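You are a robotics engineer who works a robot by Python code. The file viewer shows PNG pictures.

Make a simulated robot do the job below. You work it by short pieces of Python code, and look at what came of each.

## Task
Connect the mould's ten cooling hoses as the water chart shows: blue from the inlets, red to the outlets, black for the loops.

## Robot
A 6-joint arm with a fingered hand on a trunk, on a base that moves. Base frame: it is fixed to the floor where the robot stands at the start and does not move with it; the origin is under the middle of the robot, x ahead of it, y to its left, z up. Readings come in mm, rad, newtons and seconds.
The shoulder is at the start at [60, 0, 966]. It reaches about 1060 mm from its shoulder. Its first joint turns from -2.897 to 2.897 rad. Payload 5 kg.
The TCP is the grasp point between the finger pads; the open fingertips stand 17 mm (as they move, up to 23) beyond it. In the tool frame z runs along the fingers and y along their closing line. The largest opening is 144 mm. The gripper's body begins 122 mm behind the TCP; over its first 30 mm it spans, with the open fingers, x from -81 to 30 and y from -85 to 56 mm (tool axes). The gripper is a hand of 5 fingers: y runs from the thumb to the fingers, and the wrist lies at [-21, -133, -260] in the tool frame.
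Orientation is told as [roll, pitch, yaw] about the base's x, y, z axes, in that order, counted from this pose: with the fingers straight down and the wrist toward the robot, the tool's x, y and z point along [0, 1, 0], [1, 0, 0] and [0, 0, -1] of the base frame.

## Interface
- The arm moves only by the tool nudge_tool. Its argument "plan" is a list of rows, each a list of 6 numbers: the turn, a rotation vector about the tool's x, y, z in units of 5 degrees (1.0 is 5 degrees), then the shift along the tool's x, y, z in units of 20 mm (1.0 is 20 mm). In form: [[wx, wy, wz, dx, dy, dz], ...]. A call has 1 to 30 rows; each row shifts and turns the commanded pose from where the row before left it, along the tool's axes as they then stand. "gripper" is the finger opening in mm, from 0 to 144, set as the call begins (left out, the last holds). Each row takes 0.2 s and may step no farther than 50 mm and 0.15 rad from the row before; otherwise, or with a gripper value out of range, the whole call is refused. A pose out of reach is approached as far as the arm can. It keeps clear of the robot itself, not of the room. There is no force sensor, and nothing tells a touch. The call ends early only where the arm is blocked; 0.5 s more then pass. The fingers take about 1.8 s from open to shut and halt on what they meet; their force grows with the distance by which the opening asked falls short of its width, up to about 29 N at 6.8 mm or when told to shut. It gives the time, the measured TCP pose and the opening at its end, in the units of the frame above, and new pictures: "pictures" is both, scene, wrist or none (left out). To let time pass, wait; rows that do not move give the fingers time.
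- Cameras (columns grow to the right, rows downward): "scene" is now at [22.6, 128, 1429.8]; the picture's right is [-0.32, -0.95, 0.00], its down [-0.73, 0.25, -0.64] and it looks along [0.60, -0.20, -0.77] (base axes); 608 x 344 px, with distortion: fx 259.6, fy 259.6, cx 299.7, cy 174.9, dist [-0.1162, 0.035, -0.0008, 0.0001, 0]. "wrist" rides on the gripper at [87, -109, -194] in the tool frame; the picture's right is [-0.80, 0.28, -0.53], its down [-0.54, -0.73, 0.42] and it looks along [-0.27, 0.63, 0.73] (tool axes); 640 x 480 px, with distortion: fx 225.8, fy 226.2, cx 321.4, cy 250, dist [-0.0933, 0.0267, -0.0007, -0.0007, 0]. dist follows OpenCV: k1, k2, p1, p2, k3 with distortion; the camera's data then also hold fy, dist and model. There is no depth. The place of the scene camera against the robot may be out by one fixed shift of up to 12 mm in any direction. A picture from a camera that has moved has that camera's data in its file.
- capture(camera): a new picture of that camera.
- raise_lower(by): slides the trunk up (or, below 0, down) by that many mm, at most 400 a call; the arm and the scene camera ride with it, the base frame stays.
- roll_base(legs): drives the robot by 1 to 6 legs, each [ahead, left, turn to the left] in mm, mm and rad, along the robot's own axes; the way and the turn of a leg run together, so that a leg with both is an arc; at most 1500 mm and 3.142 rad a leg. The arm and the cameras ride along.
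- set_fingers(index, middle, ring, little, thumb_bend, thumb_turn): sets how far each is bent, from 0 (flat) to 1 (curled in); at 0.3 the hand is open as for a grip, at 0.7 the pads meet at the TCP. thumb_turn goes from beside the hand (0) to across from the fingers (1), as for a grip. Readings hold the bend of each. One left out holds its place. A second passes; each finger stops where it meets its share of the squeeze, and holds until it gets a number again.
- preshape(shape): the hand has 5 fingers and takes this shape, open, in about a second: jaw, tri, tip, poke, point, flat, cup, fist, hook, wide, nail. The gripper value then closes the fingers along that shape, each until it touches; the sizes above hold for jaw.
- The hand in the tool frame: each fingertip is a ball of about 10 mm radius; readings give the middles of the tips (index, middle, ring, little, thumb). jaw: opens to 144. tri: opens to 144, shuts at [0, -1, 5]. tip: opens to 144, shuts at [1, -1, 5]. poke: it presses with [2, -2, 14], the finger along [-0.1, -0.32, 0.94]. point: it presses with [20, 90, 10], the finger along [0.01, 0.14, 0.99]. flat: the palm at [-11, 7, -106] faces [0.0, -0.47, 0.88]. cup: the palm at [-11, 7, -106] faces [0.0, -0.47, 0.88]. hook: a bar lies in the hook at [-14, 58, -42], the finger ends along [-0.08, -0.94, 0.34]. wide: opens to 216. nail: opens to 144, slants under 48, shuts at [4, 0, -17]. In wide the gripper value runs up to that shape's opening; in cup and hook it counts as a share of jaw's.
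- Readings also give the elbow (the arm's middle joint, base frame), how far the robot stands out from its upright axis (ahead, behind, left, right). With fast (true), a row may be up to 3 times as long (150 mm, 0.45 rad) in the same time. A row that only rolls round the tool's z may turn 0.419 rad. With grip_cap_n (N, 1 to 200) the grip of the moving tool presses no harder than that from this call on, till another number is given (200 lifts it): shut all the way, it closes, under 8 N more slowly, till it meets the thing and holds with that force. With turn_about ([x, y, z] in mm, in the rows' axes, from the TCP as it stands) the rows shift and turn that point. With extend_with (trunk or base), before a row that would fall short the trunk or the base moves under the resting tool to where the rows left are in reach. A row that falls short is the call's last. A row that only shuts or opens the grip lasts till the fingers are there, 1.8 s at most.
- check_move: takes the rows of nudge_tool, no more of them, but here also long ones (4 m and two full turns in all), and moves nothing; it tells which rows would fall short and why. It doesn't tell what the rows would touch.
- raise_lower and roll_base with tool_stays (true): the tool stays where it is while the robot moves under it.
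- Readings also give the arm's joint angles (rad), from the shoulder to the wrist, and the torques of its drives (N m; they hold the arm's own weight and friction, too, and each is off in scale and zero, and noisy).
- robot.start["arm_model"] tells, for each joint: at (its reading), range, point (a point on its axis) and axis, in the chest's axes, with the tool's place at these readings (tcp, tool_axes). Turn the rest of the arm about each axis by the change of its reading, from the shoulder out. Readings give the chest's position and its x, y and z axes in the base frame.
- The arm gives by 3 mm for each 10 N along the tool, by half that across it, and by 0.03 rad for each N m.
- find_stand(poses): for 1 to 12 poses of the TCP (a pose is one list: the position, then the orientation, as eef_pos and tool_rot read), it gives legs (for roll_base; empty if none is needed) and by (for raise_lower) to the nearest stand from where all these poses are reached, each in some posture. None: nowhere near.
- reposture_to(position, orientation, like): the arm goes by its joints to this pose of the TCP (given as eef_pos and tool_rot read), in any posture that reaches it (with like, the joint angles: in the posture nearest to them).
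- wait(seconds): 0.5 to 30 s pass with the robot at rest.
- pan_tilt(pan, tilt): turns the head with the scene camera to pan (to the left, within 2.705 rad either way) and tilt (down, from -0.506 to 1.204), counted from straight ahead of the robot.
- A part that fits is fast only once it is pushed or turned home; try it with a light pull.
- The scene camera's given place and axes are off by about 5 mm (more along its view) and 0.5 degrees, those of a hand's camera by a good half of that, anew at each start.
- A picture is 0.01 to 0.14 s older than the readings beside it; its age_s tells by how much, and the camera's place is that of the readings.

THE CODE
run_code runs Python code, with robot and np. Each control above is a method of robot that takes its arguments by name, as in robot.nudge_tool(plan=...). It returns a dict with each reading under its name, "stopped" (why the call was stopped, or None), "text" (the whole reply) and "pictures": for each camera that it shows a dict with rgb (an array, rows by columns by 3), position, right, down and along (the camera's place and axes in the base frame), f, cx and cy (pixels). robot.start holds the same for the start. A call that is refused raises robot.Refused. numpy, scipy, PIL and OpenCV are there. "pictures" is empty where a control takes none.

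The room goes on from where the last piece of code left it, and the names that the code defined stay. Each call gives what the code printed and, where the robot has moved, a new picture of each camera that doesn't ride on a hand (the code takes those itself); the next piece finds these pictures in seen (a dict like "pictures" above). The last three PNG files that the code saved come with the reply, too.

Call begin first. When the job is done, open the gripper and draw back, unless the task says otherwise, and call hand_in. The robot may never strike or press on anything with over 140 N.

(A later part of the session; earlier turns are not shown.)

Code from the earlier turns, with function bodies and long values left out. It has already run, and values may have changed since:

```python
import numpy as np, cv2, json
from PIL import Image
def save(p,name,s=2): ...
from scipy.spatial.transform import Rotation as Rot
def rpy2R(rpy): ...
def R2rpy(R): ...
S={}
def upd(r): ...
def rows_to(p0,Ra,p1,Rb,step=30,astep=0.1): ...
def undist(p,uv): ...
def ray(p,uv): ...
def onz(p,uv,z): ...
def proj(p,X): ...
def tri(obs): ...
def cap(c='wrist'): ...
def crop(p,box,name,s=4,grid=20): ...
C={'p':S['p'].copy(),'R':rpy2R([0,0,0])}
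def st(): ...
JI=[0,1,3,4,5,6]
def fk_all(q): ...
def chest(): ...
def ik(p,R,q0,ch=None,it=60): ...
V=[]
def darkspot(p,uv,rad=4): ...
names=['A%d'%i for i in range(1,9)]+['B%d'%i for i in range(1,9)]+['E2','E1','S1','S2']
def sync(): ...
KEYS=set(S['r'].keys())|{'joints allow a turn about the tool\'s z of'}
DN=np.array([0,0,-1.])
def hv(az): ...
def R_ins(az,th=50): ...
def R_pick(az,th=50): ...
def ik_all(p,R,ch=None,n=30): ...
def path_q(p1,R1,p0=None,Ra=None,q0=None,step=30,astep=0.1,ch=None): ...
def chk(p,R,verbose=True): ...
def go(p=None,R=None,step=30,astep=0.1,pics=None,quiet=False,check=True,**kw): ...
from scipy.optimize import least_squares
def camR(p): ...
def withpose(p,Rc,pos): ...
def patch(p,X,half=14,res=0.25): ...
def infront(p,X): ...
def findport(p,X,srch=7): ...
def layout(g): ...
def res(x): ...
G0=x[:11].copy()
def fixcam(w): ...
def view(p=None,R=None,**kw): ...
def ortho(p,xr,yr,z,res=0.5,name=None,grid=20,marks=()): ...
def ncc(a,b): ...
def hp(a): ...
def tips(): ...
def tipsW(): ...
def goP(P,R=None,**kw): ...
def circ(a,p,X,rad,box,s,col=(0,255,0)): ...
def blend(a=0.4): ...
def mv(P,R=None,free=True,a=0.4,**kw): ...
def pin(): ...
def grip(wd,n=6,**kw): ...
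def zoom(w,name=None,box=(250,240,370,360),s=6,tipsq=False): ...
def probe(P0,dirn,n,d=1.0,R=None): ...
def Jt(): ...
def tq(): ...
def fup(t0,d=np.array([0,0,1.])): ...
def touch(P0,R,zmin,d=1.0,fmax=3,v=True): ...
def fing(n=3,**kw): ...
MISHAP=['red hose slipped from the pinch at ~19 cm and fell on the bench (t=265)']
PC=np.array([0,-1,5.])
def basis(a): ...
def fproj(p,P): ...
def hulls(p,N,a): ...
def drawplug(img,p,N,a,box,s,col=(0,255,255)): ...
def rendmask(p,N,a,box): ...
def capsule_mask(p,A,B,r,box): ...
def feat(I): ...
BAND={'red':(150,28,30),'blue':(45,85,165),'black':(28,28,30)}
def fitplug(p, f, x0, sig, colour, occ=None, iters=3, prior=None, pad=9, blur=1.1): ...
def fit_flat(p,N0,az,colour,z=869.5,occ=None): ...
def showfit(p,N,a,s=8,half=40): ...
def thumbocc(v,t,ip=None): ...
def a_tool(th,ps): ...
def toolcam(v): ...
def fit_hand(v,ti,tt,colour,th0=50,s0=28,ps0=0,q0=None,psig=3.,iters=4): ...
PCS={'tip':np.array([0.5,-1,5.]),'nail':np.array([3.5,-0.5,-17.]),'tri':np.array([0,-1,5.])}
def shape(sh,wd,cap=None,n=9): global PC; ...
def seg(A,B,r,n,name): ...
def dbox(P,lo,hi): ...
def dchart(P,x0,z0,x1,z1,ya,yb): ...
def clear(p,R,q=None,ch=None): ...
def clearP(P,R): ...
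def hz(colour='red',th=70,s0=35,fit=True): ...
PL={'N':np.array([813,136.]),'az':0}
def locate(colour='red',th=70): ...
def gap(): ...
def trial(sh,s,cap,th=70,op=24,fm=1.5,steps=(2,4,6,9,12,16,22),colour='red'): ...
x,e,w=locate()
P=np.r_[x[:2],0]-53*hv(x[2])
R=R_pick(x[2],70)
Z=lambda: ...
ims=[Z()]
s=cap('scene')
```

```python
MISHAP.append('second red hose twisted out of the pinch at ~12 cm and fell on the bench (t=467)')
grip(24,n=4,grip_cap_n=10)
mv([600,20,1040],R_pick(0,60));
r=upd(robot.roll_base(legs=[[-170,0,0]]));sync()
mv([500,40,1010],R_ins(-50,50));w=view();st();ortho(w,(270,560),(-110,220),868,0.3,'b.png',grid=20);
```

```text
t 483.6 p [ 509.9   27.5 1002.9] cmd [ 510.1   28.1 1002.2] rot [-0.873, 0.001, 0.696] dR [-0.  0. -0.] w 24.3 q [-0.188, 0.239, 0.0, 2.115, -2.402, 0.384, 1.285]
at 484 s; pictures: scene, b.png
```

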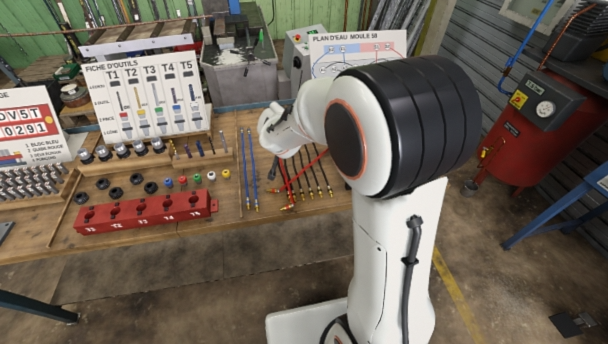

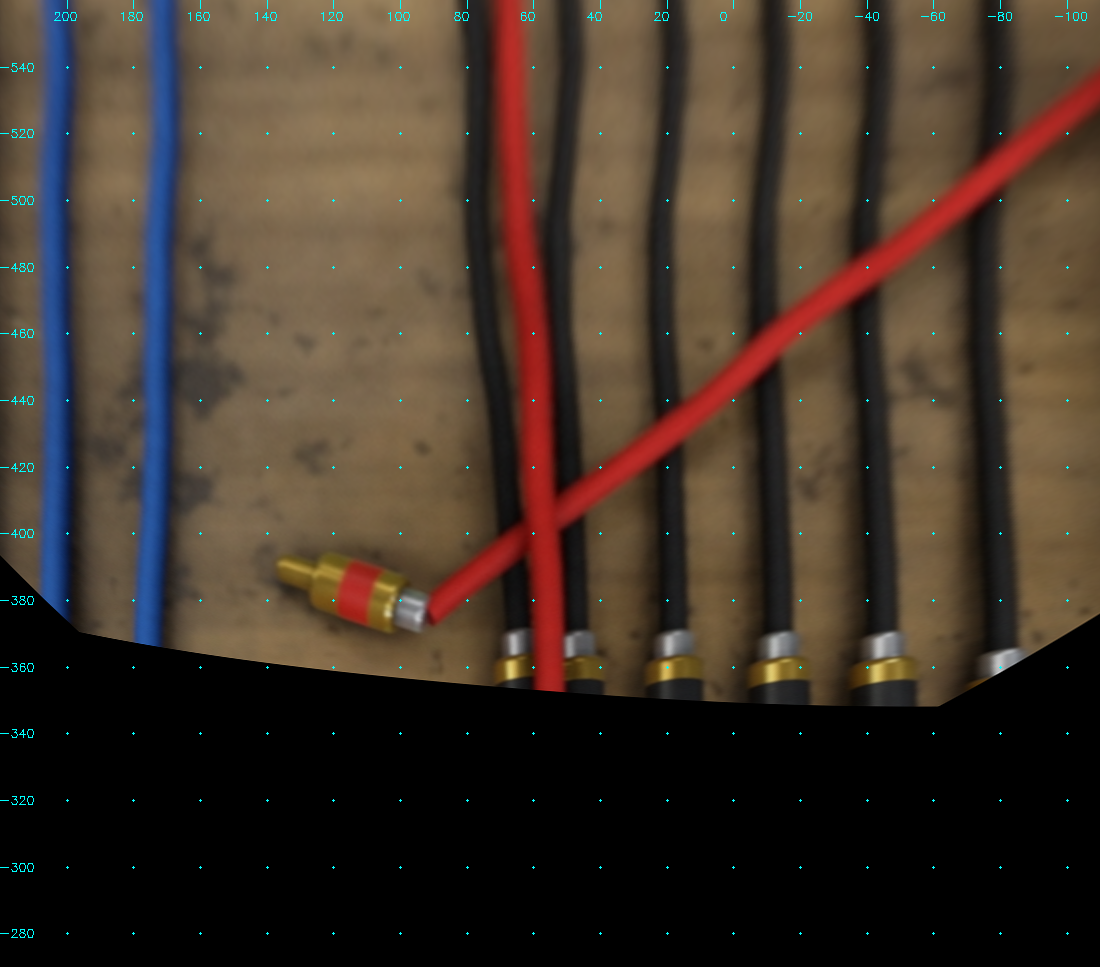

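```python
R=R_pick(100,75);print(chk([400,60,1000],R_pick(30,70))['text'][:100])
mv([430,60,1020],R_pick(0,60));mv([400,60,1000],R_pick(50,70));mv([350,60,950],R);w=view();st()
ortho(w,(270,420),(0,200),869.5,0.25,'b.png',grid=10);
```

```text
qend [-0.3   0.05  2.2  -1.21  0.78  2.01] maxerr 0.000 maxstep 0.07 None
every row is in reach
fingertips at the last pose, as now bent (base frame): [[409.0, 40.0, 1016.0],
Traceback (most recent call last):
  File "code52", line 3, in <module>
    mv([430,60,1020],R_pick(0,60));mv([400,60,1000],R_pick(50,70));mv([350,60,950],R);w=view();st()
                                                                   ~~^^^^^^^^^^^^^^^^
  File "code20", line 6, in mv
    r=goP(P,R,**kw)
  File "code19", line 9, in goP
    return go(np.array(P,float)-R@PC,R,**kw)
  File "code10", line 8, in go
    if c.get('would fall short') and 'row' in str(c.get('would fall short')): raise RuntimeError('check: '+str(c['would fall short']))
                                                                              ^^^^^^^^^^^^^^^^^^^^^^^^^^^^^^^^^^^^^^^^^^^^^^^^^^^^^^^^
RuntimeError: check: row 5 (row 5: the arm can't take that pose from this posture; short by 7.0 mm and 0.087 rad; another posture of the arm reaches the last pose; with extend_with the robot looks for a place from which the rows are in reach)
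at 491 s; pictures: scene
```

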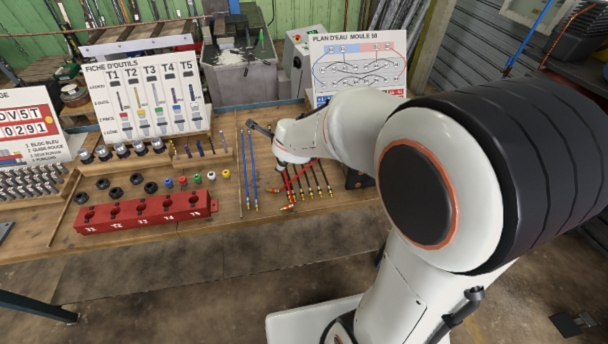

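```python
def qnow(): return np.array(S['r']['joint angles'],float)
def rows_path(poses):
    rows=[];p0,Ra=C['p'],C['R']
    for p,R in poses:
        rows+=rows_to(p0,Ra,p,R,45,0.14);p0,Ra=p,R
    return rows
def run_rows(rows,pend,Rend,check=True,**kw):
    if check and len(rows)<=30:
        c=robot.check_move(plan=rows)
        if c.get('would fall short'): raise RuntimeError('check: '+str(c['would fall short']))
    for i in range(0,len(rows),30):
        r=upd(robot.nudge_tool(plan=rows[i:i+30],**kw))
        extra=[k for k in r if k not in KEYS]
        if extra: print({k:r[k] for k in extra})
        if r.get('stopped') or 'short' in r['text']:
            sync(); raise RuntimeError('move ended early')
    C['p']=pend;C['R']=Rend;return r
def jpath(q0,q1,dq=0.12):
    n=int(max(2,np.ceil(np.abs(q1-q0).max()/dq)));ch=chest();out=[]
    for t in np.linspace(0,1,n+1)[1:]:
        q=q0+(q1-q0)*t;T=ch@fk_all(q)[0];out.append((T[:3,3],T[:3,:3],q))
    return out
def jmv(P,R,like=None,minclear=15,dry=False):
    p=np.array(P,float)-R@PC;q0=ik(C['p'],C['R'],qnow())[0]
    sols=[q for q in ik_all(p,R,n=14) if q[1]>-0.35]
    if not sols: raise RuntimeError('no ik')
    ref=q0 if like is None else like
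    q1=min(sols,key=lambda q:np.abs(q-ref).sum()+3*max(0,np.abs(q[4:]).max()-2.6))
    path=jpath(q0,q1);cl=min(clear(a,b,q) for a,b,q in path);zmin=min((a+b@PC)[2] for a,b,q in path)
    if dry or cl[0]<minclear:
        print('q',q0[JI],'->',q1[JI],cl,'zmin',zmin,[s[JI] for s in sols])
        if not dry: raise RuntimeError('clearance')
        return
    poses=[(a,b) for a,b,q in path[:-1]]+[(p,R)]
    r=run_rows(rows_path(poses),p,R);blend(0.5)
    if np.abs(qnow()-q1).max()>0.15: print('other posture',qnow()[JI],q1[JI])
    return r
jmv([350,60,950],R,dry=True)
```

```text
q [-0.16  0.03  2.28 -1.16  0.37  1.83] -> [ 0.13  0.12  2.3  -1.77 -0.48  1.94] (102.2, 'mould', 'palmL') zmin 950.0005977342114 [array([ 0.13,  0.12,  2.3 ,  1.13,  0.48, -1.44]), array([ 0.13,  0.12,  2.3 , -1.77, -0.48,  1.94])]
at 491 s; pictures: none, as the robot has not moved
```

```python
jmv([350,60,950],R);w=view();st()
ortho(w,(270,420),(0,200),869.5,0.25,'b.png',grid=10);
```

```text
t 493.7 p [349.6  61.2 931.5] cmd [349.9  61.1 932. ] rot [0.261, 0.001, 0.169] dR [ 0.  0. -0.] w 24.3 q [0.129, 0.122, 0.0, 2.302, -1.765, -0.466, 1.934]
at 494 s; pictures: scene, b.png
```

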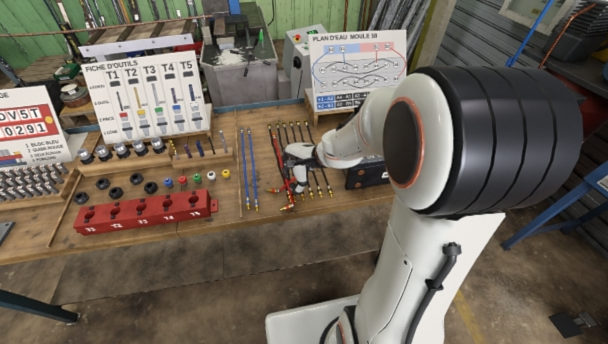

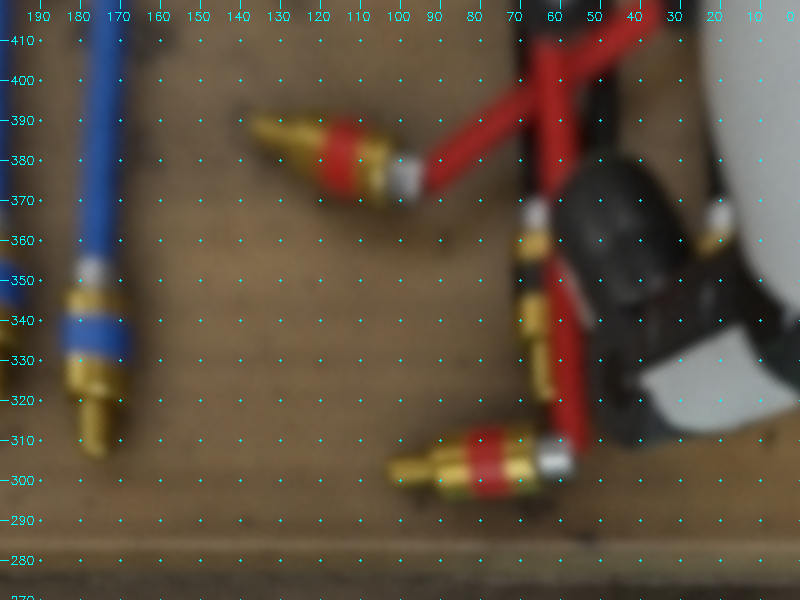

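```python
def prep(p,N,a,colour,occ,learn,pad=9,blur=1.1):
    q=np.vstack([h[0] for h in hulls(p,N,a)[:5]])
    box=np.int32(np.r_[np.maximum(q.min(0)-pad,0),np.minimum(q.max(0)+pad,p['rgb'].shape[1::-1])])
    I=p['rgb'][box[1]:box[3],box[0]:box[2]];M=rendmask(p,N,a,box)
    O=np.zeros(I.shape[:2],np.float32)
    for A,B,r in (occ or []):O=np.maximum(O,capsule_mask(p,A,B,r,box))
    hole=cv2.dilate((M.sum(-1)>0.1).astype(np.uint8),np.ones((6,6),np.uint8))
    bg=cv2.inpaint(np.ascontiguousarray(I),hole,3,cv2.INPAINT_TELEA).astype(np.float32)
    wt=(1-np.clip(cv2.GaussianBlur(O,(0,0),1.2)*2,0,1))*cv2.dilate((M[...,:3].sum(-1)>0.1).astype(np.uint8),np.ones((9,9),np.uint8))*(1-cv2.GaussianBlur(M[...,3],(0,0),1))
    I=I.astype(np.float32);cols=np.array([(140,110,35),BAND[colour],(125,125,130),BAND[colour]],np.float32)
    if learn:
        for k in range(3):
            m=(cv2.GaussianBlur(M[...,k],(0,0),blur)>0.85)*wt
            if m.sum()>6:cols[k]=(I*m[...,None]).sum((0,1))/m.sum()
    F=feat(I)
    def rs(N,a):
        M=cv2.GaussianBlur(rendmask(p,N,a,box),(0,0),blur);J=M@cols+(1-M.sum(-1,keepdims=True))*bg
        return ((feat(J)-F)*wt[...,None]).ravel()
    return rs,wt.sum()
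def fitmulti(ps,f,x0,sig,colour,occs=None,iters=4,prior=None):
    x=np.array(x0,float);sig=np.array(sig,float);occs=occs or [None]*len(ps)
    for it in range(iters):
        RS=[prep(p,*f(x),colour,o,it>1) for p,o in zip(ps,occs)]
        def rs(x):
            N,a=f(x);r=np.concatenate([g(N,a) for g,_ in RS]);return r if prior is None else np.r_[r,prior(x)]
        for k in range(5):
            r=rs(x);J=np.stack([(rs(x+sig[i]*np.eye(len(x))[i])-rs(x-sig[i]*np.eye(len(x))[i]))/2 for i in range(len(x))],1)
            d=-np.linalg.solve(J.T@J+0.05*np.eye(len(x)),J.T@r);d=np.clip(d,-4,4)
            x=x+(d if (rs(x+d*sig)**2).sum()<(r**2).sum() else 0.3*d)*sig
    return x,float(np.sqrt((rs(x)**2).sum()/sum(w for _,w in RS)))
def avec(az,dip): return hv(az)*np.cos(np.radians(dip))+DN*np.sin(np.radians(dip))
def handocc(v):
    t=v['tips'];W=lambda X:v['tp']+v['tR']@np.array(X,float)
    ip=t[4]+np.array([2,-24,-9.]) if v['shape']=='nail' else t[4]+np.array([0,-22,-18.])
    return [(W(t[4]),W(ip),10.5),(W(ip),W(ip+[3,-12,-18]),15),(W([5,-55,-50.]),W([5,-55,-80.]),24),(W(t[0]),W(t[0]+[3,24,-16.]),10)]
def view(p=None,R=None,**kw):
    if p is not None or R is not None: r=go(p,R,**kw)
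    r=upd(robot.wait(seconds=0.5)); w=cap(); w['tp']=S['p'].copy(); w['tR']=S['R'].copy();w['tips']=tips().copy();w['shape']=S['r']['shape']; V.append(w); return fixcam(w)
def fit3(ws,N,az,dip,colour,show='a.png'):
    f=lambda x:(x[:3],avec(x[3],x[4]))
    x,e=fitmulti(ws,f,np.r_[N,az,dip],[.5,.5,.5,1,1],colour,[handocc(w) if 'tips' in w else None for w in ws])
    if show: Image.fromarray(np.hstack([showfit(w,*f(x),5) for w in ws])).save(show)
    print('fit N',x[:3],'az %.1f dip %.1f e %.2f'%(x[3],x[4],e));return x
mv([370,40,950],R);w1=view();mv([345,10,950],R_pick(140,70));w2=view()
x=fit3([w1,w2],[302,103,866],94,15,'red')
```

```text
fit N [303.63 103.23 865.1 ] az 91.3 dip 13.9 e 0.16
at 498 s; pictures: scene, a.png
```

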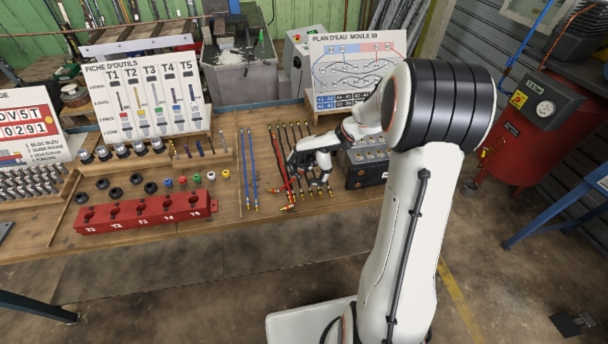

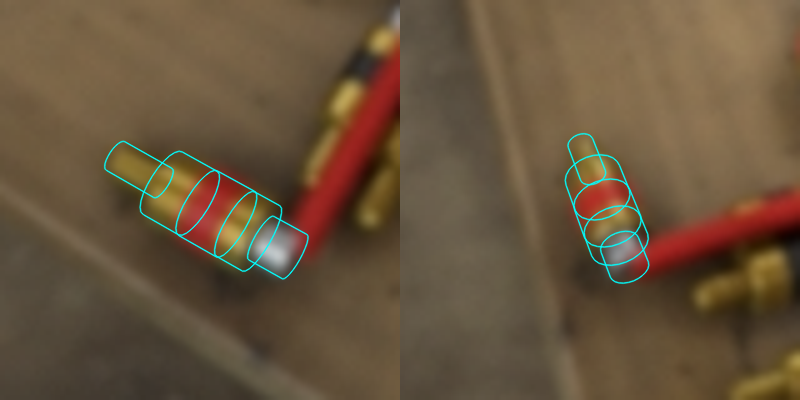

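```python
def redpix(p):
    I=p['rgb'].astype(float);return (I[...,0]>1.9*I[...,1])&(I[...,0]>70)&(I[...,0]>1.9*I[...,2])
ims=[]
for k in (32,40):
    v=V[k];p=fixcam(v);A=v['tp']+v['tR']@PCS['nail']
    uv={32:(826/1.5,701/1.5),40:(645/1.5,700/1.5)}[k];B=onz(p,uv,869.5);print(A,B)
    d=A-B;d[2]=0;Lh=np.linalg.norm(d);d/=Lh
    ss=np.arange(-30,Lh+60,1.);zz=np.arange(1180,840,-1.);gs,gz=np.meshgrid(ss,zz)
    P=B[None]+gs.reshape(-1,1)*d;P[:,2]=gz.ravel();uvv=fproj(p,P).astype(np.float32).reshape(*gs.shape,2)
    a=cv2.remap(p['rgb'],uvv[...,0],uvv[...,1],cv2.INTER_LINEAR)
    cv2.line(a,(30,int(1180-869.5)),(int(30+Lh),int(1180-A[2])),(0,255,255),1);ims.append(a)
Image.fromarray(cv2.resize(np.hstack(ims),None,fx=1.6,fy=1.6)).save('a.png')
```

```text
[ 700.05   59.78 1018.88] [337.87 116.99 869.5 ]
[ 619.03    1.12 1150.08] [345.89 101.24 869.5 ]
at 498 s; pictures: a.png
```

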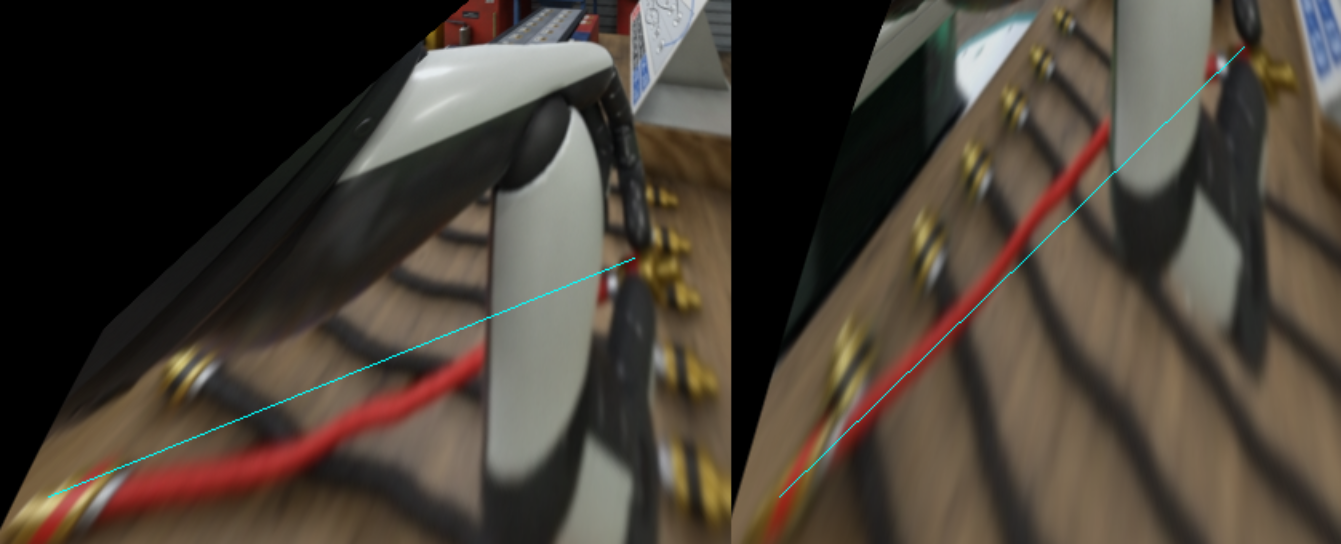

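```python
ims=[]
for k in (43,):
    v=V[k];p=fixcam(v);A=v['tp']+v['tR']@PCS['nail'];print(A)
    B=np.array([340,108,869.5])
    d=A-B;d[2]=0;Lh=np.linalg.norm(d);d/=Lh
    ss=np.arange(-30,Lh+60,1.);zz=np.arange(1080,840,-1.);gs,gz=np.meshgrid(ss,zz)
    P=B[None]+gs.reshape(-1,1)*d;P[:,2]=gz.ravel();uvv=fproj(p,P).astype(np.float32).reshape(*gs.shape,2)
    a=cv2.remap(p['rgb'],uvv[...,0],uvv[...,1],cv2.INTER_LINEAR)
    cv2.line(a,(30,int(1080-869.5)),(int(30+Lh),int(1080-A[2])),(0,255,255),1);ims.append(a)
Image.fromarray(cv2.resize(np.hstack(ims),None,fx=2,fy=2)).save('a.png')
Image.fromarray(np.hstack([V[43]['rgb'],V[51]['rgb']])).save('b.png')
```

```text
[749.78  98.93 989.69]
at 498 s; pictures: a.png, b.png
```

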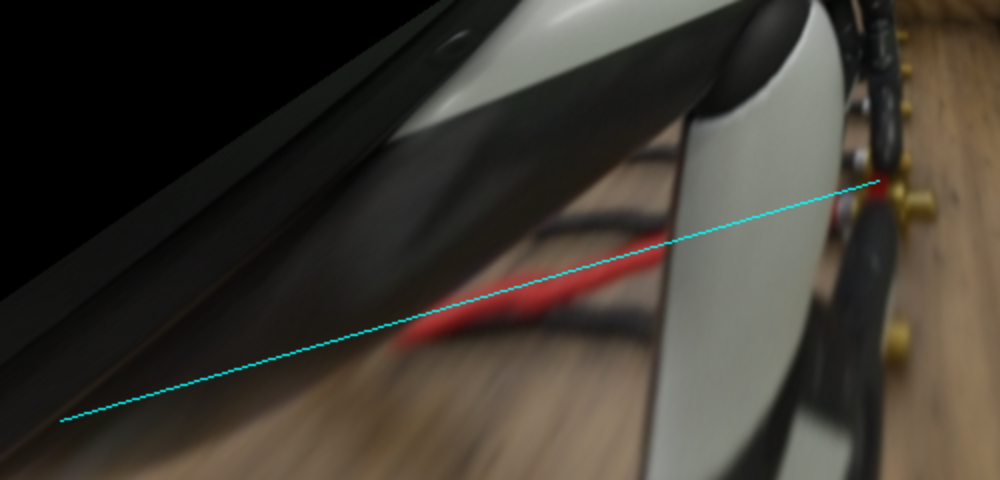

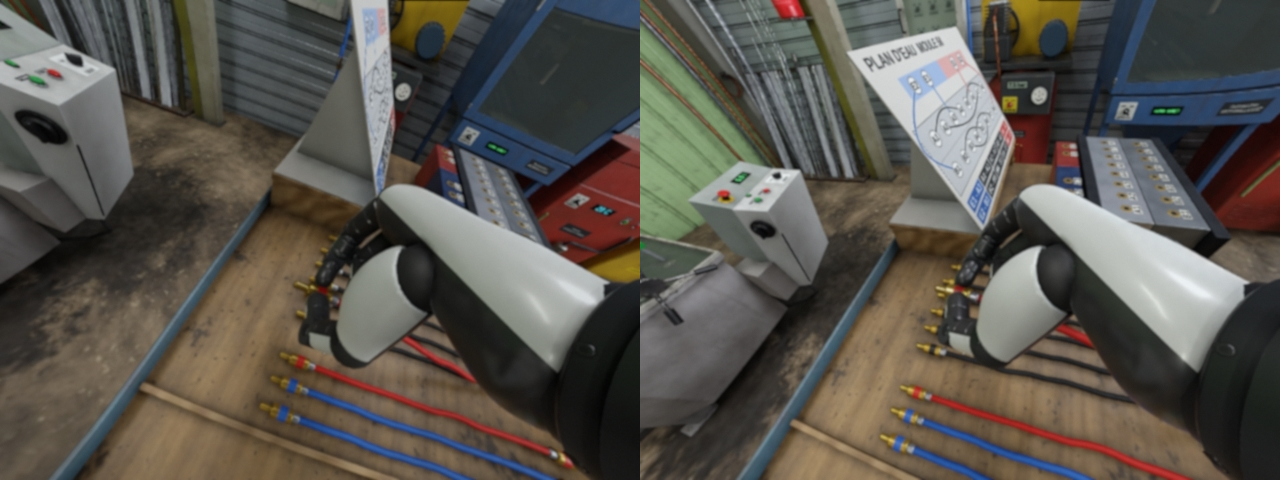

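```python
R=R_pick(180,85)
jmv([345,25,960],R,dry=True);print(clearP([335,57,885],R))
jmv([345,25,960],R);w1=view();st()
mv([345,90,960],R);w2=view()
Image.fromarray(np.hstack([ortho(w,(280,420),(10,130),880,0.25,grid=10) for w in (w1,w2)])).save('a.png')
```

```text
q [ 0.32  0.43  1.88 -1.94 -1.25  1.89] -> [ 0.2   0.47  1.74 -2.06 -1.48  1.51] (71.3, 'mould', 'thumb') zmin 951.6825150538679 [array([ 0.2 ,  0.47,  1.74,  0.23,  1.48, -2.48]), array([ 0.2 ,  0.47,  1.74, -2.06, -1.48,  1.51])]
((42.0, 'bench', 'thumb'), array([ 0.15,  0.55,  1.82, -2.06, -1.28,  1.36]), np.float64(0.0))
t 500.3 p [347.8  23.9 942. ] cmd [347.5  25.  942.3] rot [0.089, -0.004, 1.568] dR [ 0.  0. -0.] w 24.3 q [0.202, 0.464, 0.0, 1.744, -2.056, -1.477, 1.511]
at 502 s; pictures: scene, a.png
```

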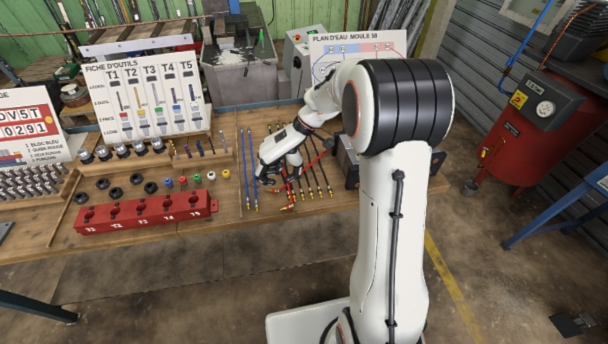

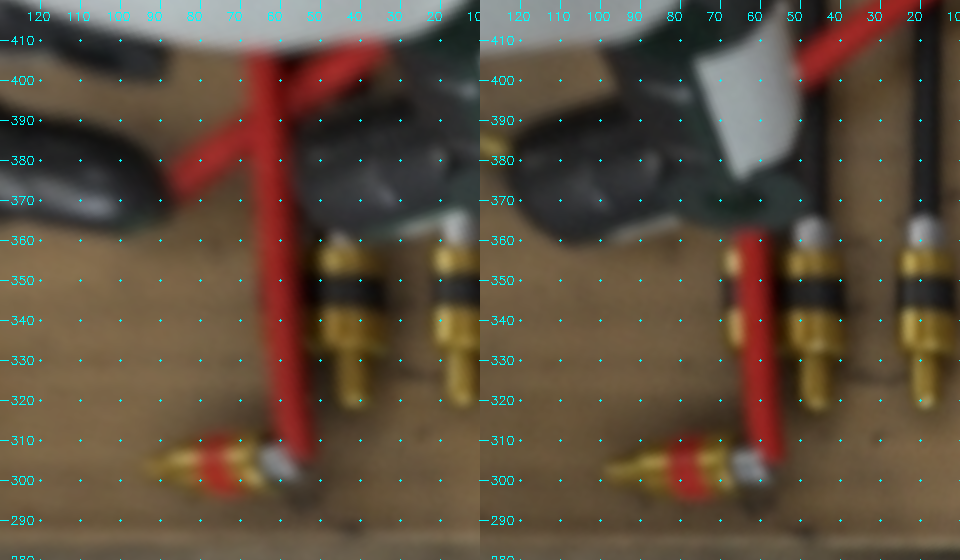

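```python
R=R_pick(185,85);P=np.array([324,58.5,0.])
grip(18,n=4,grip_cap_n=10)
mv(P+[0,0,915],R);mv(P+[0,0,900],R);mv(P+[0,0,893],R);ims=[Z()]
L=touch(P+[0,0,888],R,876,fmax=1.5)
r=grip(0,n=12,grip_cap_n=6);print(gap(),pin());ims.append(Z())
goP(P+[0,0,895],R,step=4);r=grip(0,n=4,grip_cap_n=15);print(gap(),pin());ims.append(Z())
mv(P+[5,0,940],R,step=8);ims.append(Z());print(gap())
Image.fromarray(np.hstack(ims)).save('a.png');s=cap('scene');crop(s,(220,120,380,230),'b.png',6);
```

```text
887:886.7/0.2N 886:885.2/0.2N 885:883.3/-0.6N 884:882.9/0.3N 883:882.6/1.2N 882:881.8/3.0N
27.2510550254481 [323.85  59.   881.84]
25.85672059639428 [323.25  58.1  894.44]
25.85672059639428
at 520 s; pictures: scene, a.png, b.png
```

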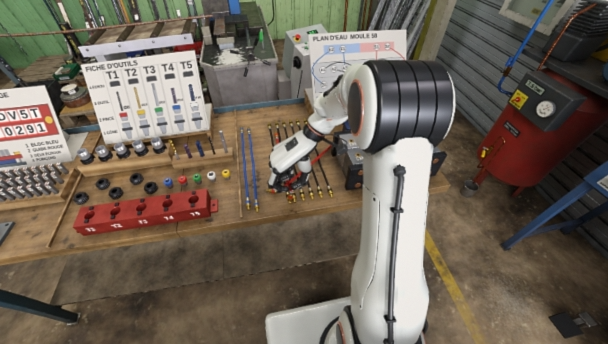

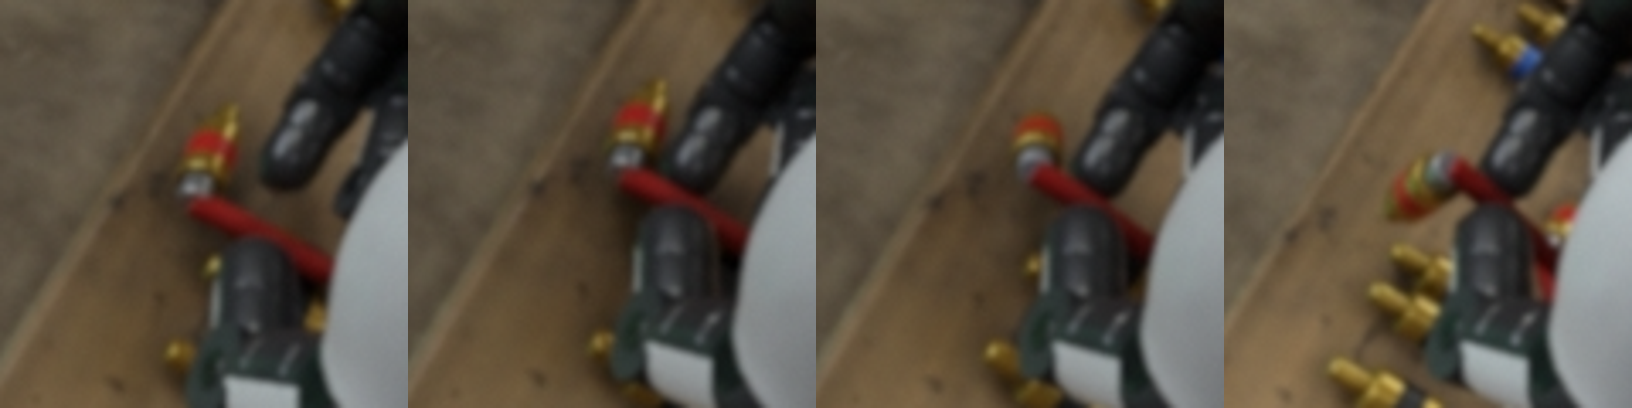

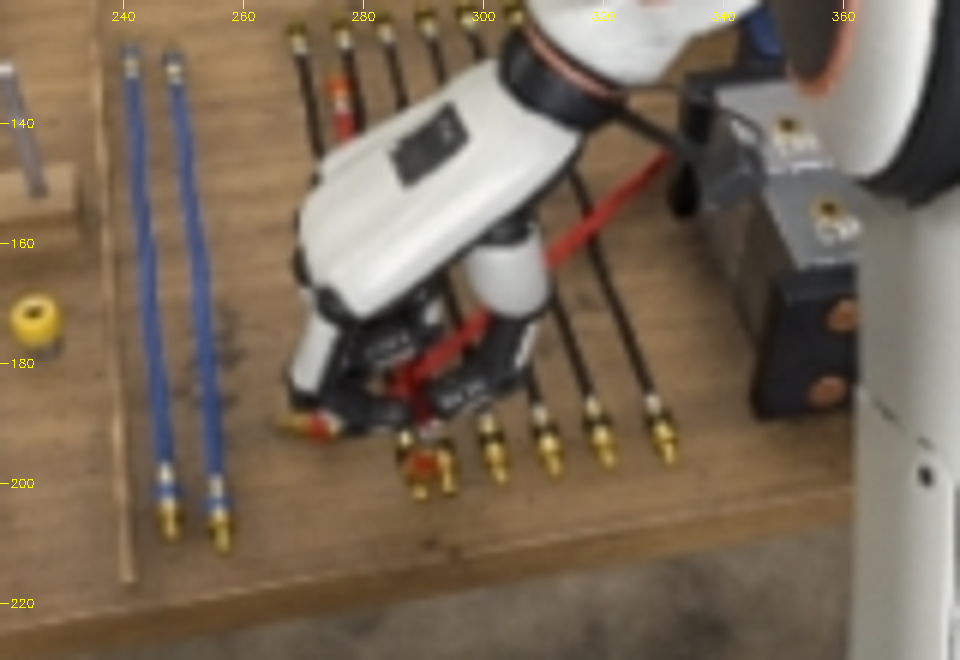

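```python
def carry(P,root,th_off=0,n=None,**kw):
    P=np.array(P,float);d=P-np.array(root);az=np.degrees(np.arctan2(d[1],d[0]));sl=np.degrees(np.arctan2(d[2],np.hypot(d[0],d[1])))
    return P,R_pick(az,90+sl+th_off)
root=np.array([620,65,870.])
for P in ([335,40,980],[360,-50,1020],[410,-130,1035]):
    P,R=carry(P,root,-10);print(clearP(P,R));mv(P,R,step=12,astep=0.05);print(gap())
w=view();save(w,'a.png',1.5);s=cap('scene');crop(s,(240,100,400,210),'b.png',6);st()
```

```text
((100.3, 'mould', 'thumb'), array([ 0.2 ,  0.27,  1.96, -2.01, -1.28,  1.14]), np.float64(0.0))
25.85672059639428
((66.6, 'mould', 'thumb'), array([ 0.36,  0.39,  1.69, -1.97, -1.7 ,  0.98]), np.float64(0.0))
24.27879733429974
((77.9, 'mould', 'thumb'), array([ 0.42,  0.69,  1.19, -1.84, -2.21,  1.03]), np.float64(0.0))
24.27879733429974
t 530.5 p [ 416.5 -123.8 1018.7] cmd [ 416.4 -123.6 1019.5] rot [-0.345, 0.002, 2.318] dR [-0. -0. -0.] w 4.8 q [0.421, 0.691, 0.0, 1.192, -1.845, -2.203, 1.033]
at 531 s; pictures: scene, a.png, b.png
```

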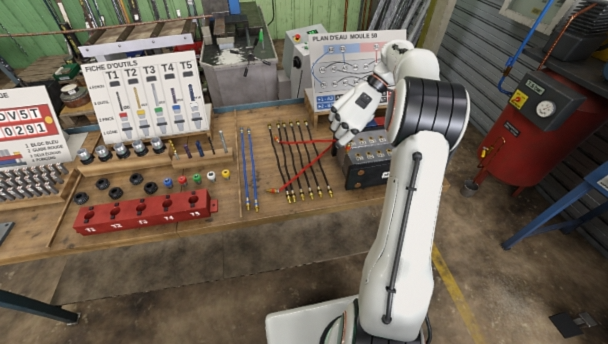

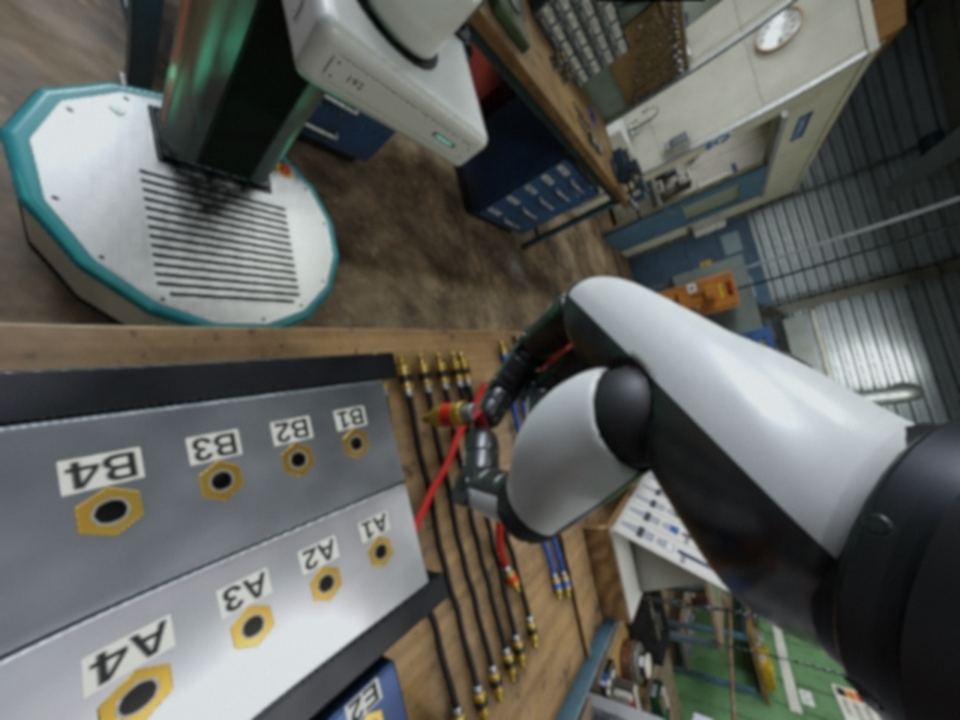

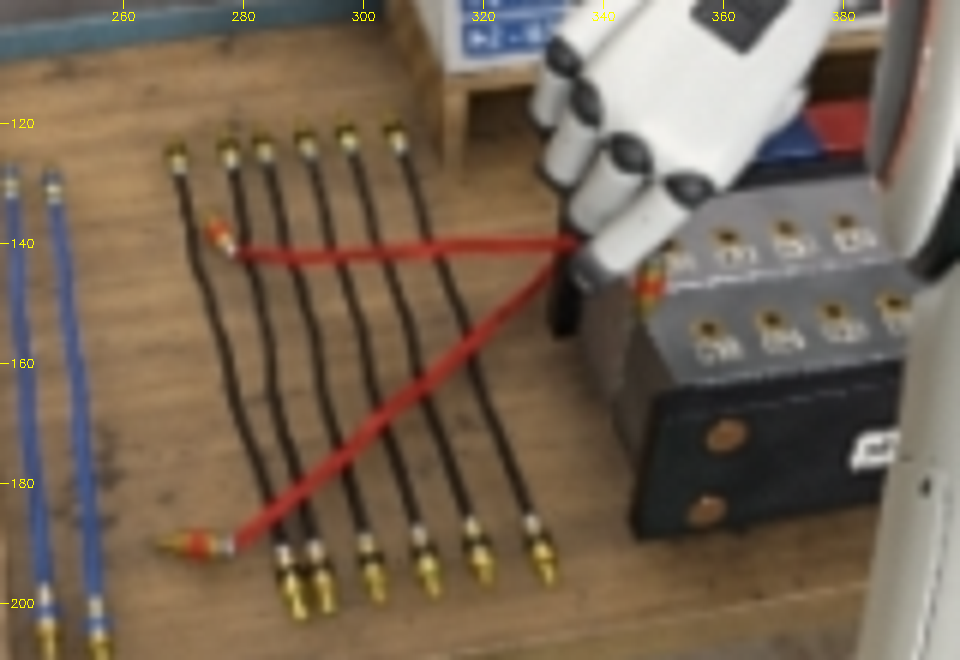

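```python
def Rroll(az,th,roll):
    R=R_pick(az,th);return R@Rot.from_rotvec([np.radians(roll),0,0]).as_matrix()
for roll in (-15,15): print(roll,Rroll(245,105,roll)@np.array([-21,-133,-260.]))
r=upd(robot.roll_base(legs=[[60,-330,0]],tool_stays=True));print(r['text'][:420]);blend(0.7);st()
w=view()
def fit_hang(w,colour,J0=None,tilt=False,sj=20,show='a.png',s=7):
    # ball joint lies on the hose, which runs through the pinch; y of the joint is free, depth tied to the pinch height
    t=w['tips'];mid=(t[0]+t[4])/2;W=lambda X:w['tp']+w['tR']@X
    def f(x):
        J=W(mid+np.array([x[0],x[1],x[2]]));a=np.array([x[3],x[4],-1.]);a/=np.linalg.norm(a);return J+48*a,a
    x0=np.r_[J0 if J0 is not None else [sj,0,3],0,0]
    x,e=fitmulti([w],f,x0,[.5,.5,.5,.02,.02],colour,[handocc(w)],prior=lambda x:np.array([(x[2]-x0[2])/1.0,x[3]/(0.1 if tilt else 0.003),x[4]/(0.1 if tilt else 0.003)]))
    N,a=f(x)
    if show: Image.fromarray(showfit(w,N,a,s)).save(show)
    print('joint in tool',x[:3],'tilt',np.degrees(x[3:]),'nose',N,'e %.2f'%e);return x,N,a
x,N,a=fit_hang(w,'red',tilt=True)
```

```text
-15 [ 162.29 -115.18  214.77]
15 [ 32.78 -74.45 281.27]
time_s: 546.2
eef_pos: [416.3, -132.3, 1018.8]
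tool_rot: [-0.344, -0.001, 2.316]
grip_width: 4.8
shape: nail
bend: [0.74, 1.0, 1.0, 1.0, 0.58, 1.0]
fingertips: [[3.3, 14.6, -16.8], [-12.2, -2.9, -84.5], [-36.1, -6.4, -93.0], [-53.5, -7.1, -101.7], [3.6, -9.2, -19.2]]
joint angles: [-0.112, 0.368, 0.0, 1.691, -1.943, -1.595, 1.026]
joint torques: [0.11, -24.72, 0.94, -15.17, 2.11, -0.15, 0.08]
elbow: [77.0, -317.9, 14
t 546.2 p [ 416.3 -132.3 1018.8] cmd [ 416.3 -129.7 1019. ] rot [-0.344, -0.001, 2.316] dR [-0.  0. -0.] w 4.8 q [-0.112, 0.368, 0.0, 1.691, -1.943, -1.595, 1.026]
joint in tool [10.23  8.48  2.76] tilt [-0.44 -8.12] nose [ 395.03 -142.84  981.04] e 0.21
at 547 s; pictures: scene, a.png
```

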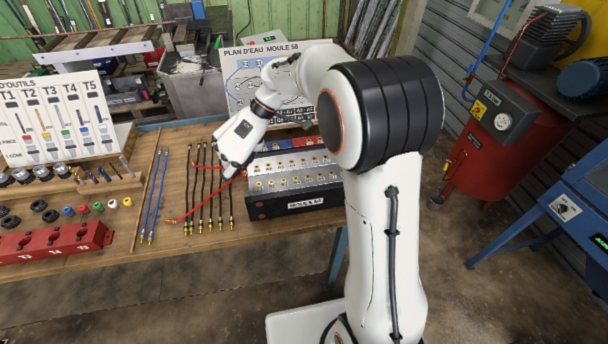

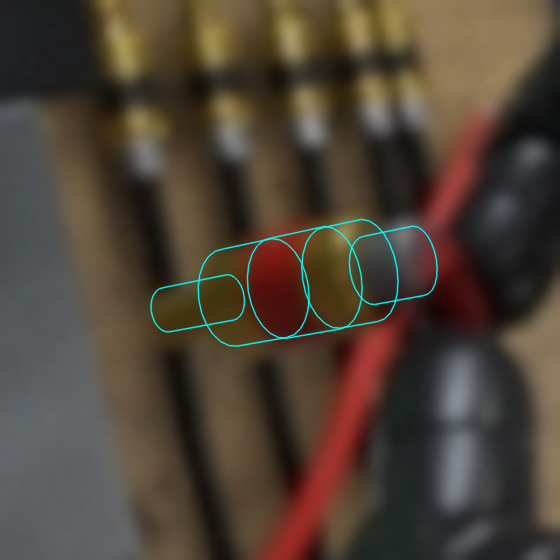

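```python
G0[3:6]=[0,72,38];G0[6:11]=[128,0,0,40,60];G0[2]=971.3;PORT=layout(G0)
def refine(p,sp=1.0,sr=0.002,srch=6,thr=0.62,skip=(),v=False,Lay=None):
    Lay=Lay or PORT
    for it in range(2):
        q=p if it==0 else q;o={}
        for n in names:
            if n in skip or n in DONE: continue
            f=findport(q,Lay[n],srch if it==0 else 4)
            if f and f[1]>thr:o[n]=f[0]
        if len(o)<2:
            if v:print('too few ports',len(o))
            return q
        X=np.array([Lay[n] for n in o]);U=np.array(list(o.values()));wt=np.array([0.4 if n[0] in 'ES' else 1 for n in o])[:,None]
        mk=lambda x:withpose(p,Rot.from_rotvec(x[3:]*sr).as_matrix()@camR(p),p['position']+x[:3]*sp)
        s=least_squares(lambda x:np.r_[((fproj(mk(x),X)-U)*wt).ravel()/0.25,x],np.zeros(6),loss='soft_l1');q=mk(s.x)
    if v:print('ports',len(o),'shift',s.x[:3]*sp,'rot',s.x[3:]*sr,'rms px %.2f'%np.sqrt(np.mean((fproj(q,X)-U)**2)))
    return q
DONE=set()
wr=refine(w,v=True)
s=cap('scene');sr_=refine(s,8,0.008,srch=14,thr=0.45,v=True)
for P,az,th in (([430,-200,1060],232,108),([455,-280,1075],240,108),([478,-353,1075],245,108)):
    R=Rroll(az,th,0);print(clearP(P,R));mv(P,R,step=10,astep=0.05);print(gap())
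w=view();save(w,'a.png',1.5);s=cap('scene');crop(s,(180,100,340,210),'b.png',6);st()
```

```text
ports 8 shift [-0.11 -1.71  1.26] rot [ 0. -0. -0.] rms px 0.08
ports 14 shift [ 2.42 -3.76 -1.13] rot [-0. -0.  0.] rms px 0.05
((103.4, 'mould', 'thumb'), array([-0.03,  0.46,  1.49, -1.91, -1.92,  1.09]), np.float64(0.0))
23.922583472526536
((118.4, 'mould', 'thumb'), array([ 0.08,  0.58,  1.27, -1.83, -2.24,  1.12]), np.float64(0.0))
23.922583472526536
((118.4, 'mould', 'thumb'), array([ 0.18,  0.71,  1.05, -1.7 , -2.52,  1.2 ]), np.float64(0.0))
23.922583472526536
t 558.4 p [ 480.7 -347.3 1059.6] cmd [ 480.9 -345.7 1059.8] rot [-0.31, 0.002, 2.704] dR [-0. -0. -0.] w 4.8 q [0.178, 0.71, 0.0, 1.056, -1.71, -2.52, 1.192]
at 559 s; pictures: scene, a.png, b.png
```

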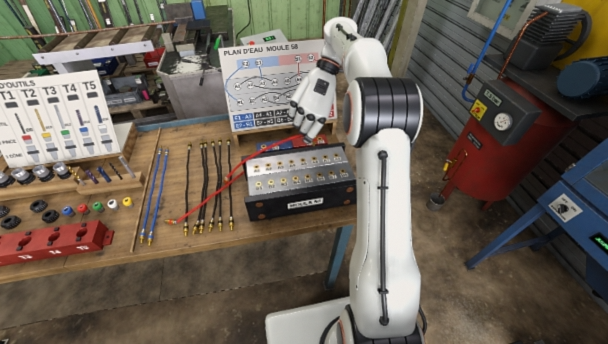

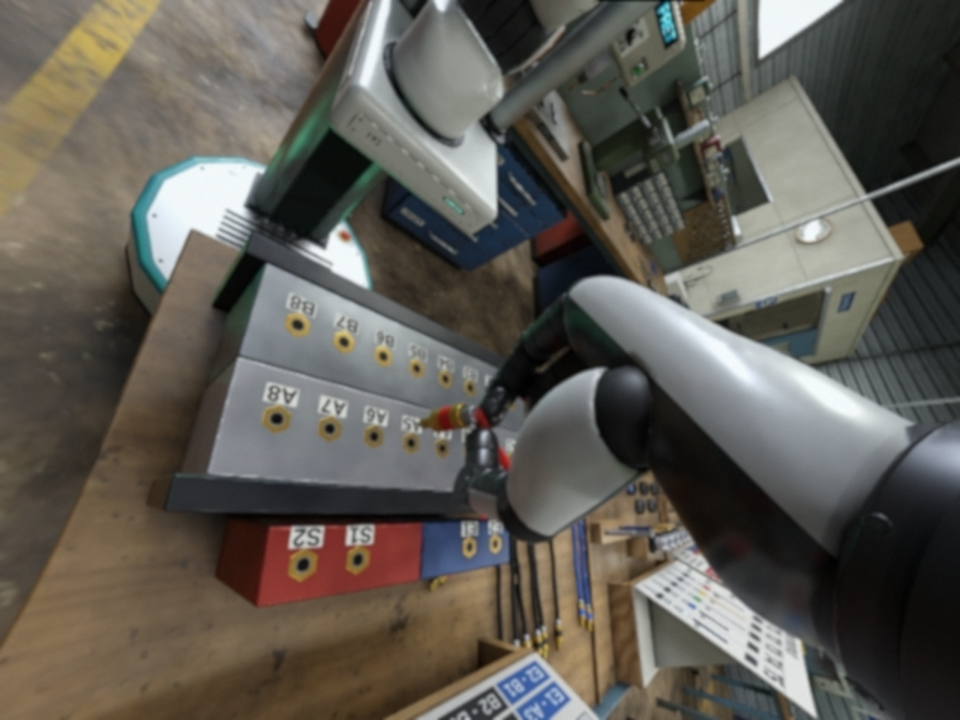

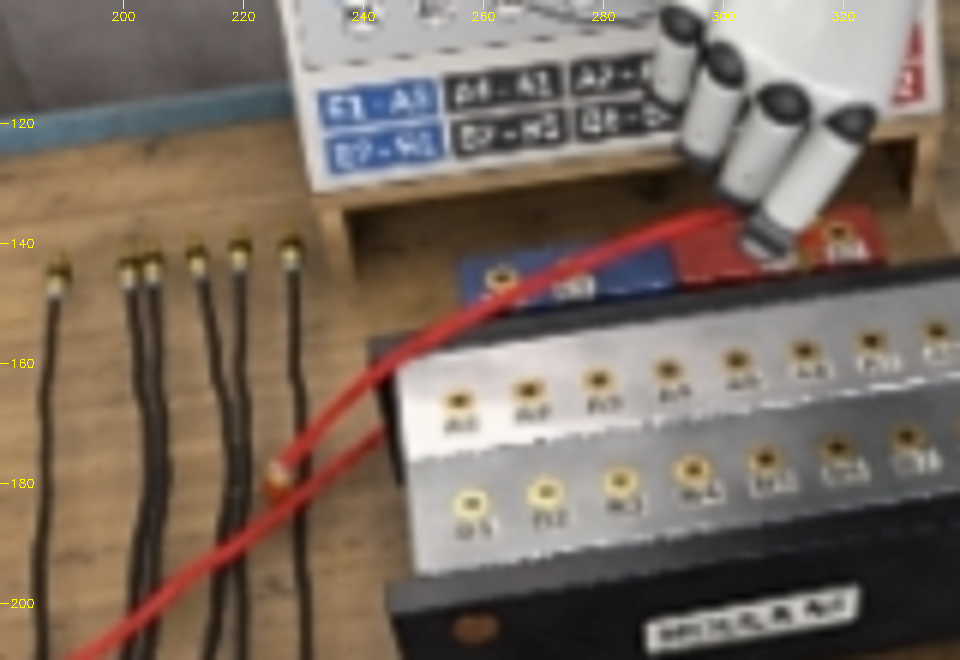

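```python
sr_=refine(s,8,0.008,srch=14,thr=0.45,v=True);wr=refine(w,v=True)
for uv in [(226,178),(245,160),(265,148),(285,139)]:
    o,d=ray(sr_,uv);print(uv,[ (np.round(o+d*(z-o[2])/d[2]).tolist(),round(np.linalg.norm(o+d*(z-o[2])/d[2]-pin()))) for z in (920,975,1020,1060)])
f=lambda x:(x[:3],np.array([x[3],x[4],-1])/np.linalg.norm([x[3],x[4],-1]))
x,N,a=fit_hang(wr,'red',J0=[17,0,-8],tilt=True,show=None)
Image.fromarray(np.hstack([showfit(wr,N,a,6),showfit(sr_,N,a,12,20)])).save('a.png')
```

```text
ports 15 shift [ 2.99 -4.25 -0.55] rot [-0.  0.  0.] rms px 0.06
ports 15 shift [-0.07 -1.2   1.22] rot [ 0.  0. -0.] rms px 0.16
(226, 178) [([486.0, -76.0, 920.0], 319), ([436.0, -87.0, 975.0], 289), ([395.0, -95.0, 1020.0], 278), ([359.0, -103.0, 1060.0], 279)]
(245, 160) [([558.0, -145.0, 920.0], 273), ([502.0, -150.0, 975.0], 230), ([457.0, -154.0, 1020.0], 210), ([416.0, -157.0, 1060.0], 208)]
(265, 148) [([607.0, -222.0, 920.0], 241), ([547.0, -221.0, 975.0], 181), ([497.0, -219.0, 1020.0], 148), ([454.0, -218.0, 1060.0], 140)]
(285, 139) [([642.0, -303.0, 920.0], 232), ([579.0, -295.0, 975.0], 154), ([527.0, -288.0, 1020.0], 100), ([482.0, -282.0, 1060.0], 75)]
joint in tool [13.32  1.63 -7.98] tilt [-0.04 -3.16] nose [ 466.58 -369.74 1031.28] e 0.15
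at 559 s; pictures: a.png
```

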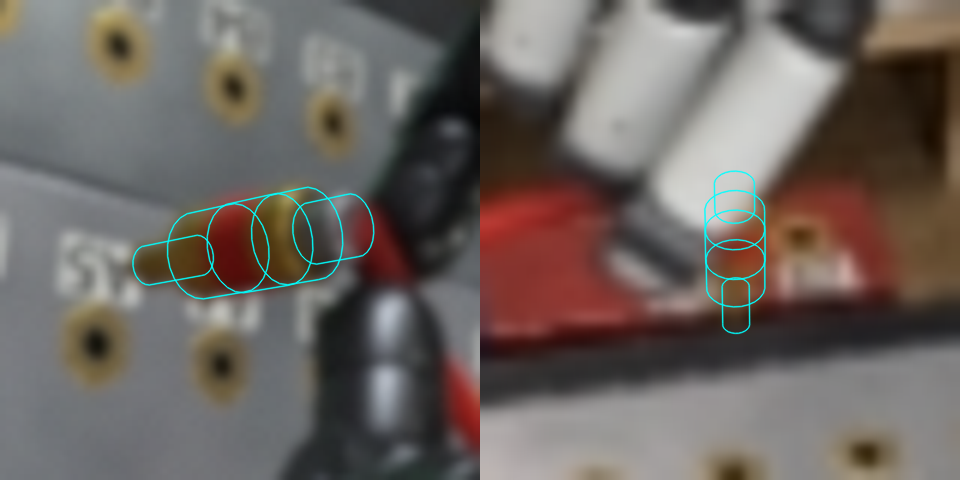

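```python
def hangpose(colour,J0,port,show='a.png',tilt=True):
    w=view();wr=refine(w,skip=(port,));s=cap('scene');sr_=refine(withpose(s,camR(s),s['position']+[2.7,-4,-0.8]),3,0.005,srch=8,thr=0.45,skip=(port,))
    x,N,a=fit_hang(wr,colour,J0=J0,tilt=tilt,show=None)
    ims=[showfit(wr,N,a,6),showfit(sr_,N,a,12,20)]
    c=fproj(wr,N-a*24)[0];box=np.int32(np.r_[c-40,c+40]);ims.append(crop(wr,(box[0],box[1],box[0]+80,box[1]+80),None,6,0))
    if show:Image.fromarray(np.hstack(ims)).save(show)
    print('nose-port',N-PORT[port],'gap %.1f'%gap());return x,N,a
Pc=lambda:C['p']+C['R']@PC
mv(Pc()+[3,-2,-45],Rroll(245,103,0),step=8);x,N,a=hangpose('red',[15,0,-6],'A6')
```

```text
joint in tool [16.05 -1.51 -5.91] tilt [-0.69 -6.61] nose [ 471.94 -376.8   984.7 ] e 0.17
nose-port [ 2.42 -4.37 13.4 ] gap 26.2
at 566 s; pictures: scene, a.png
```

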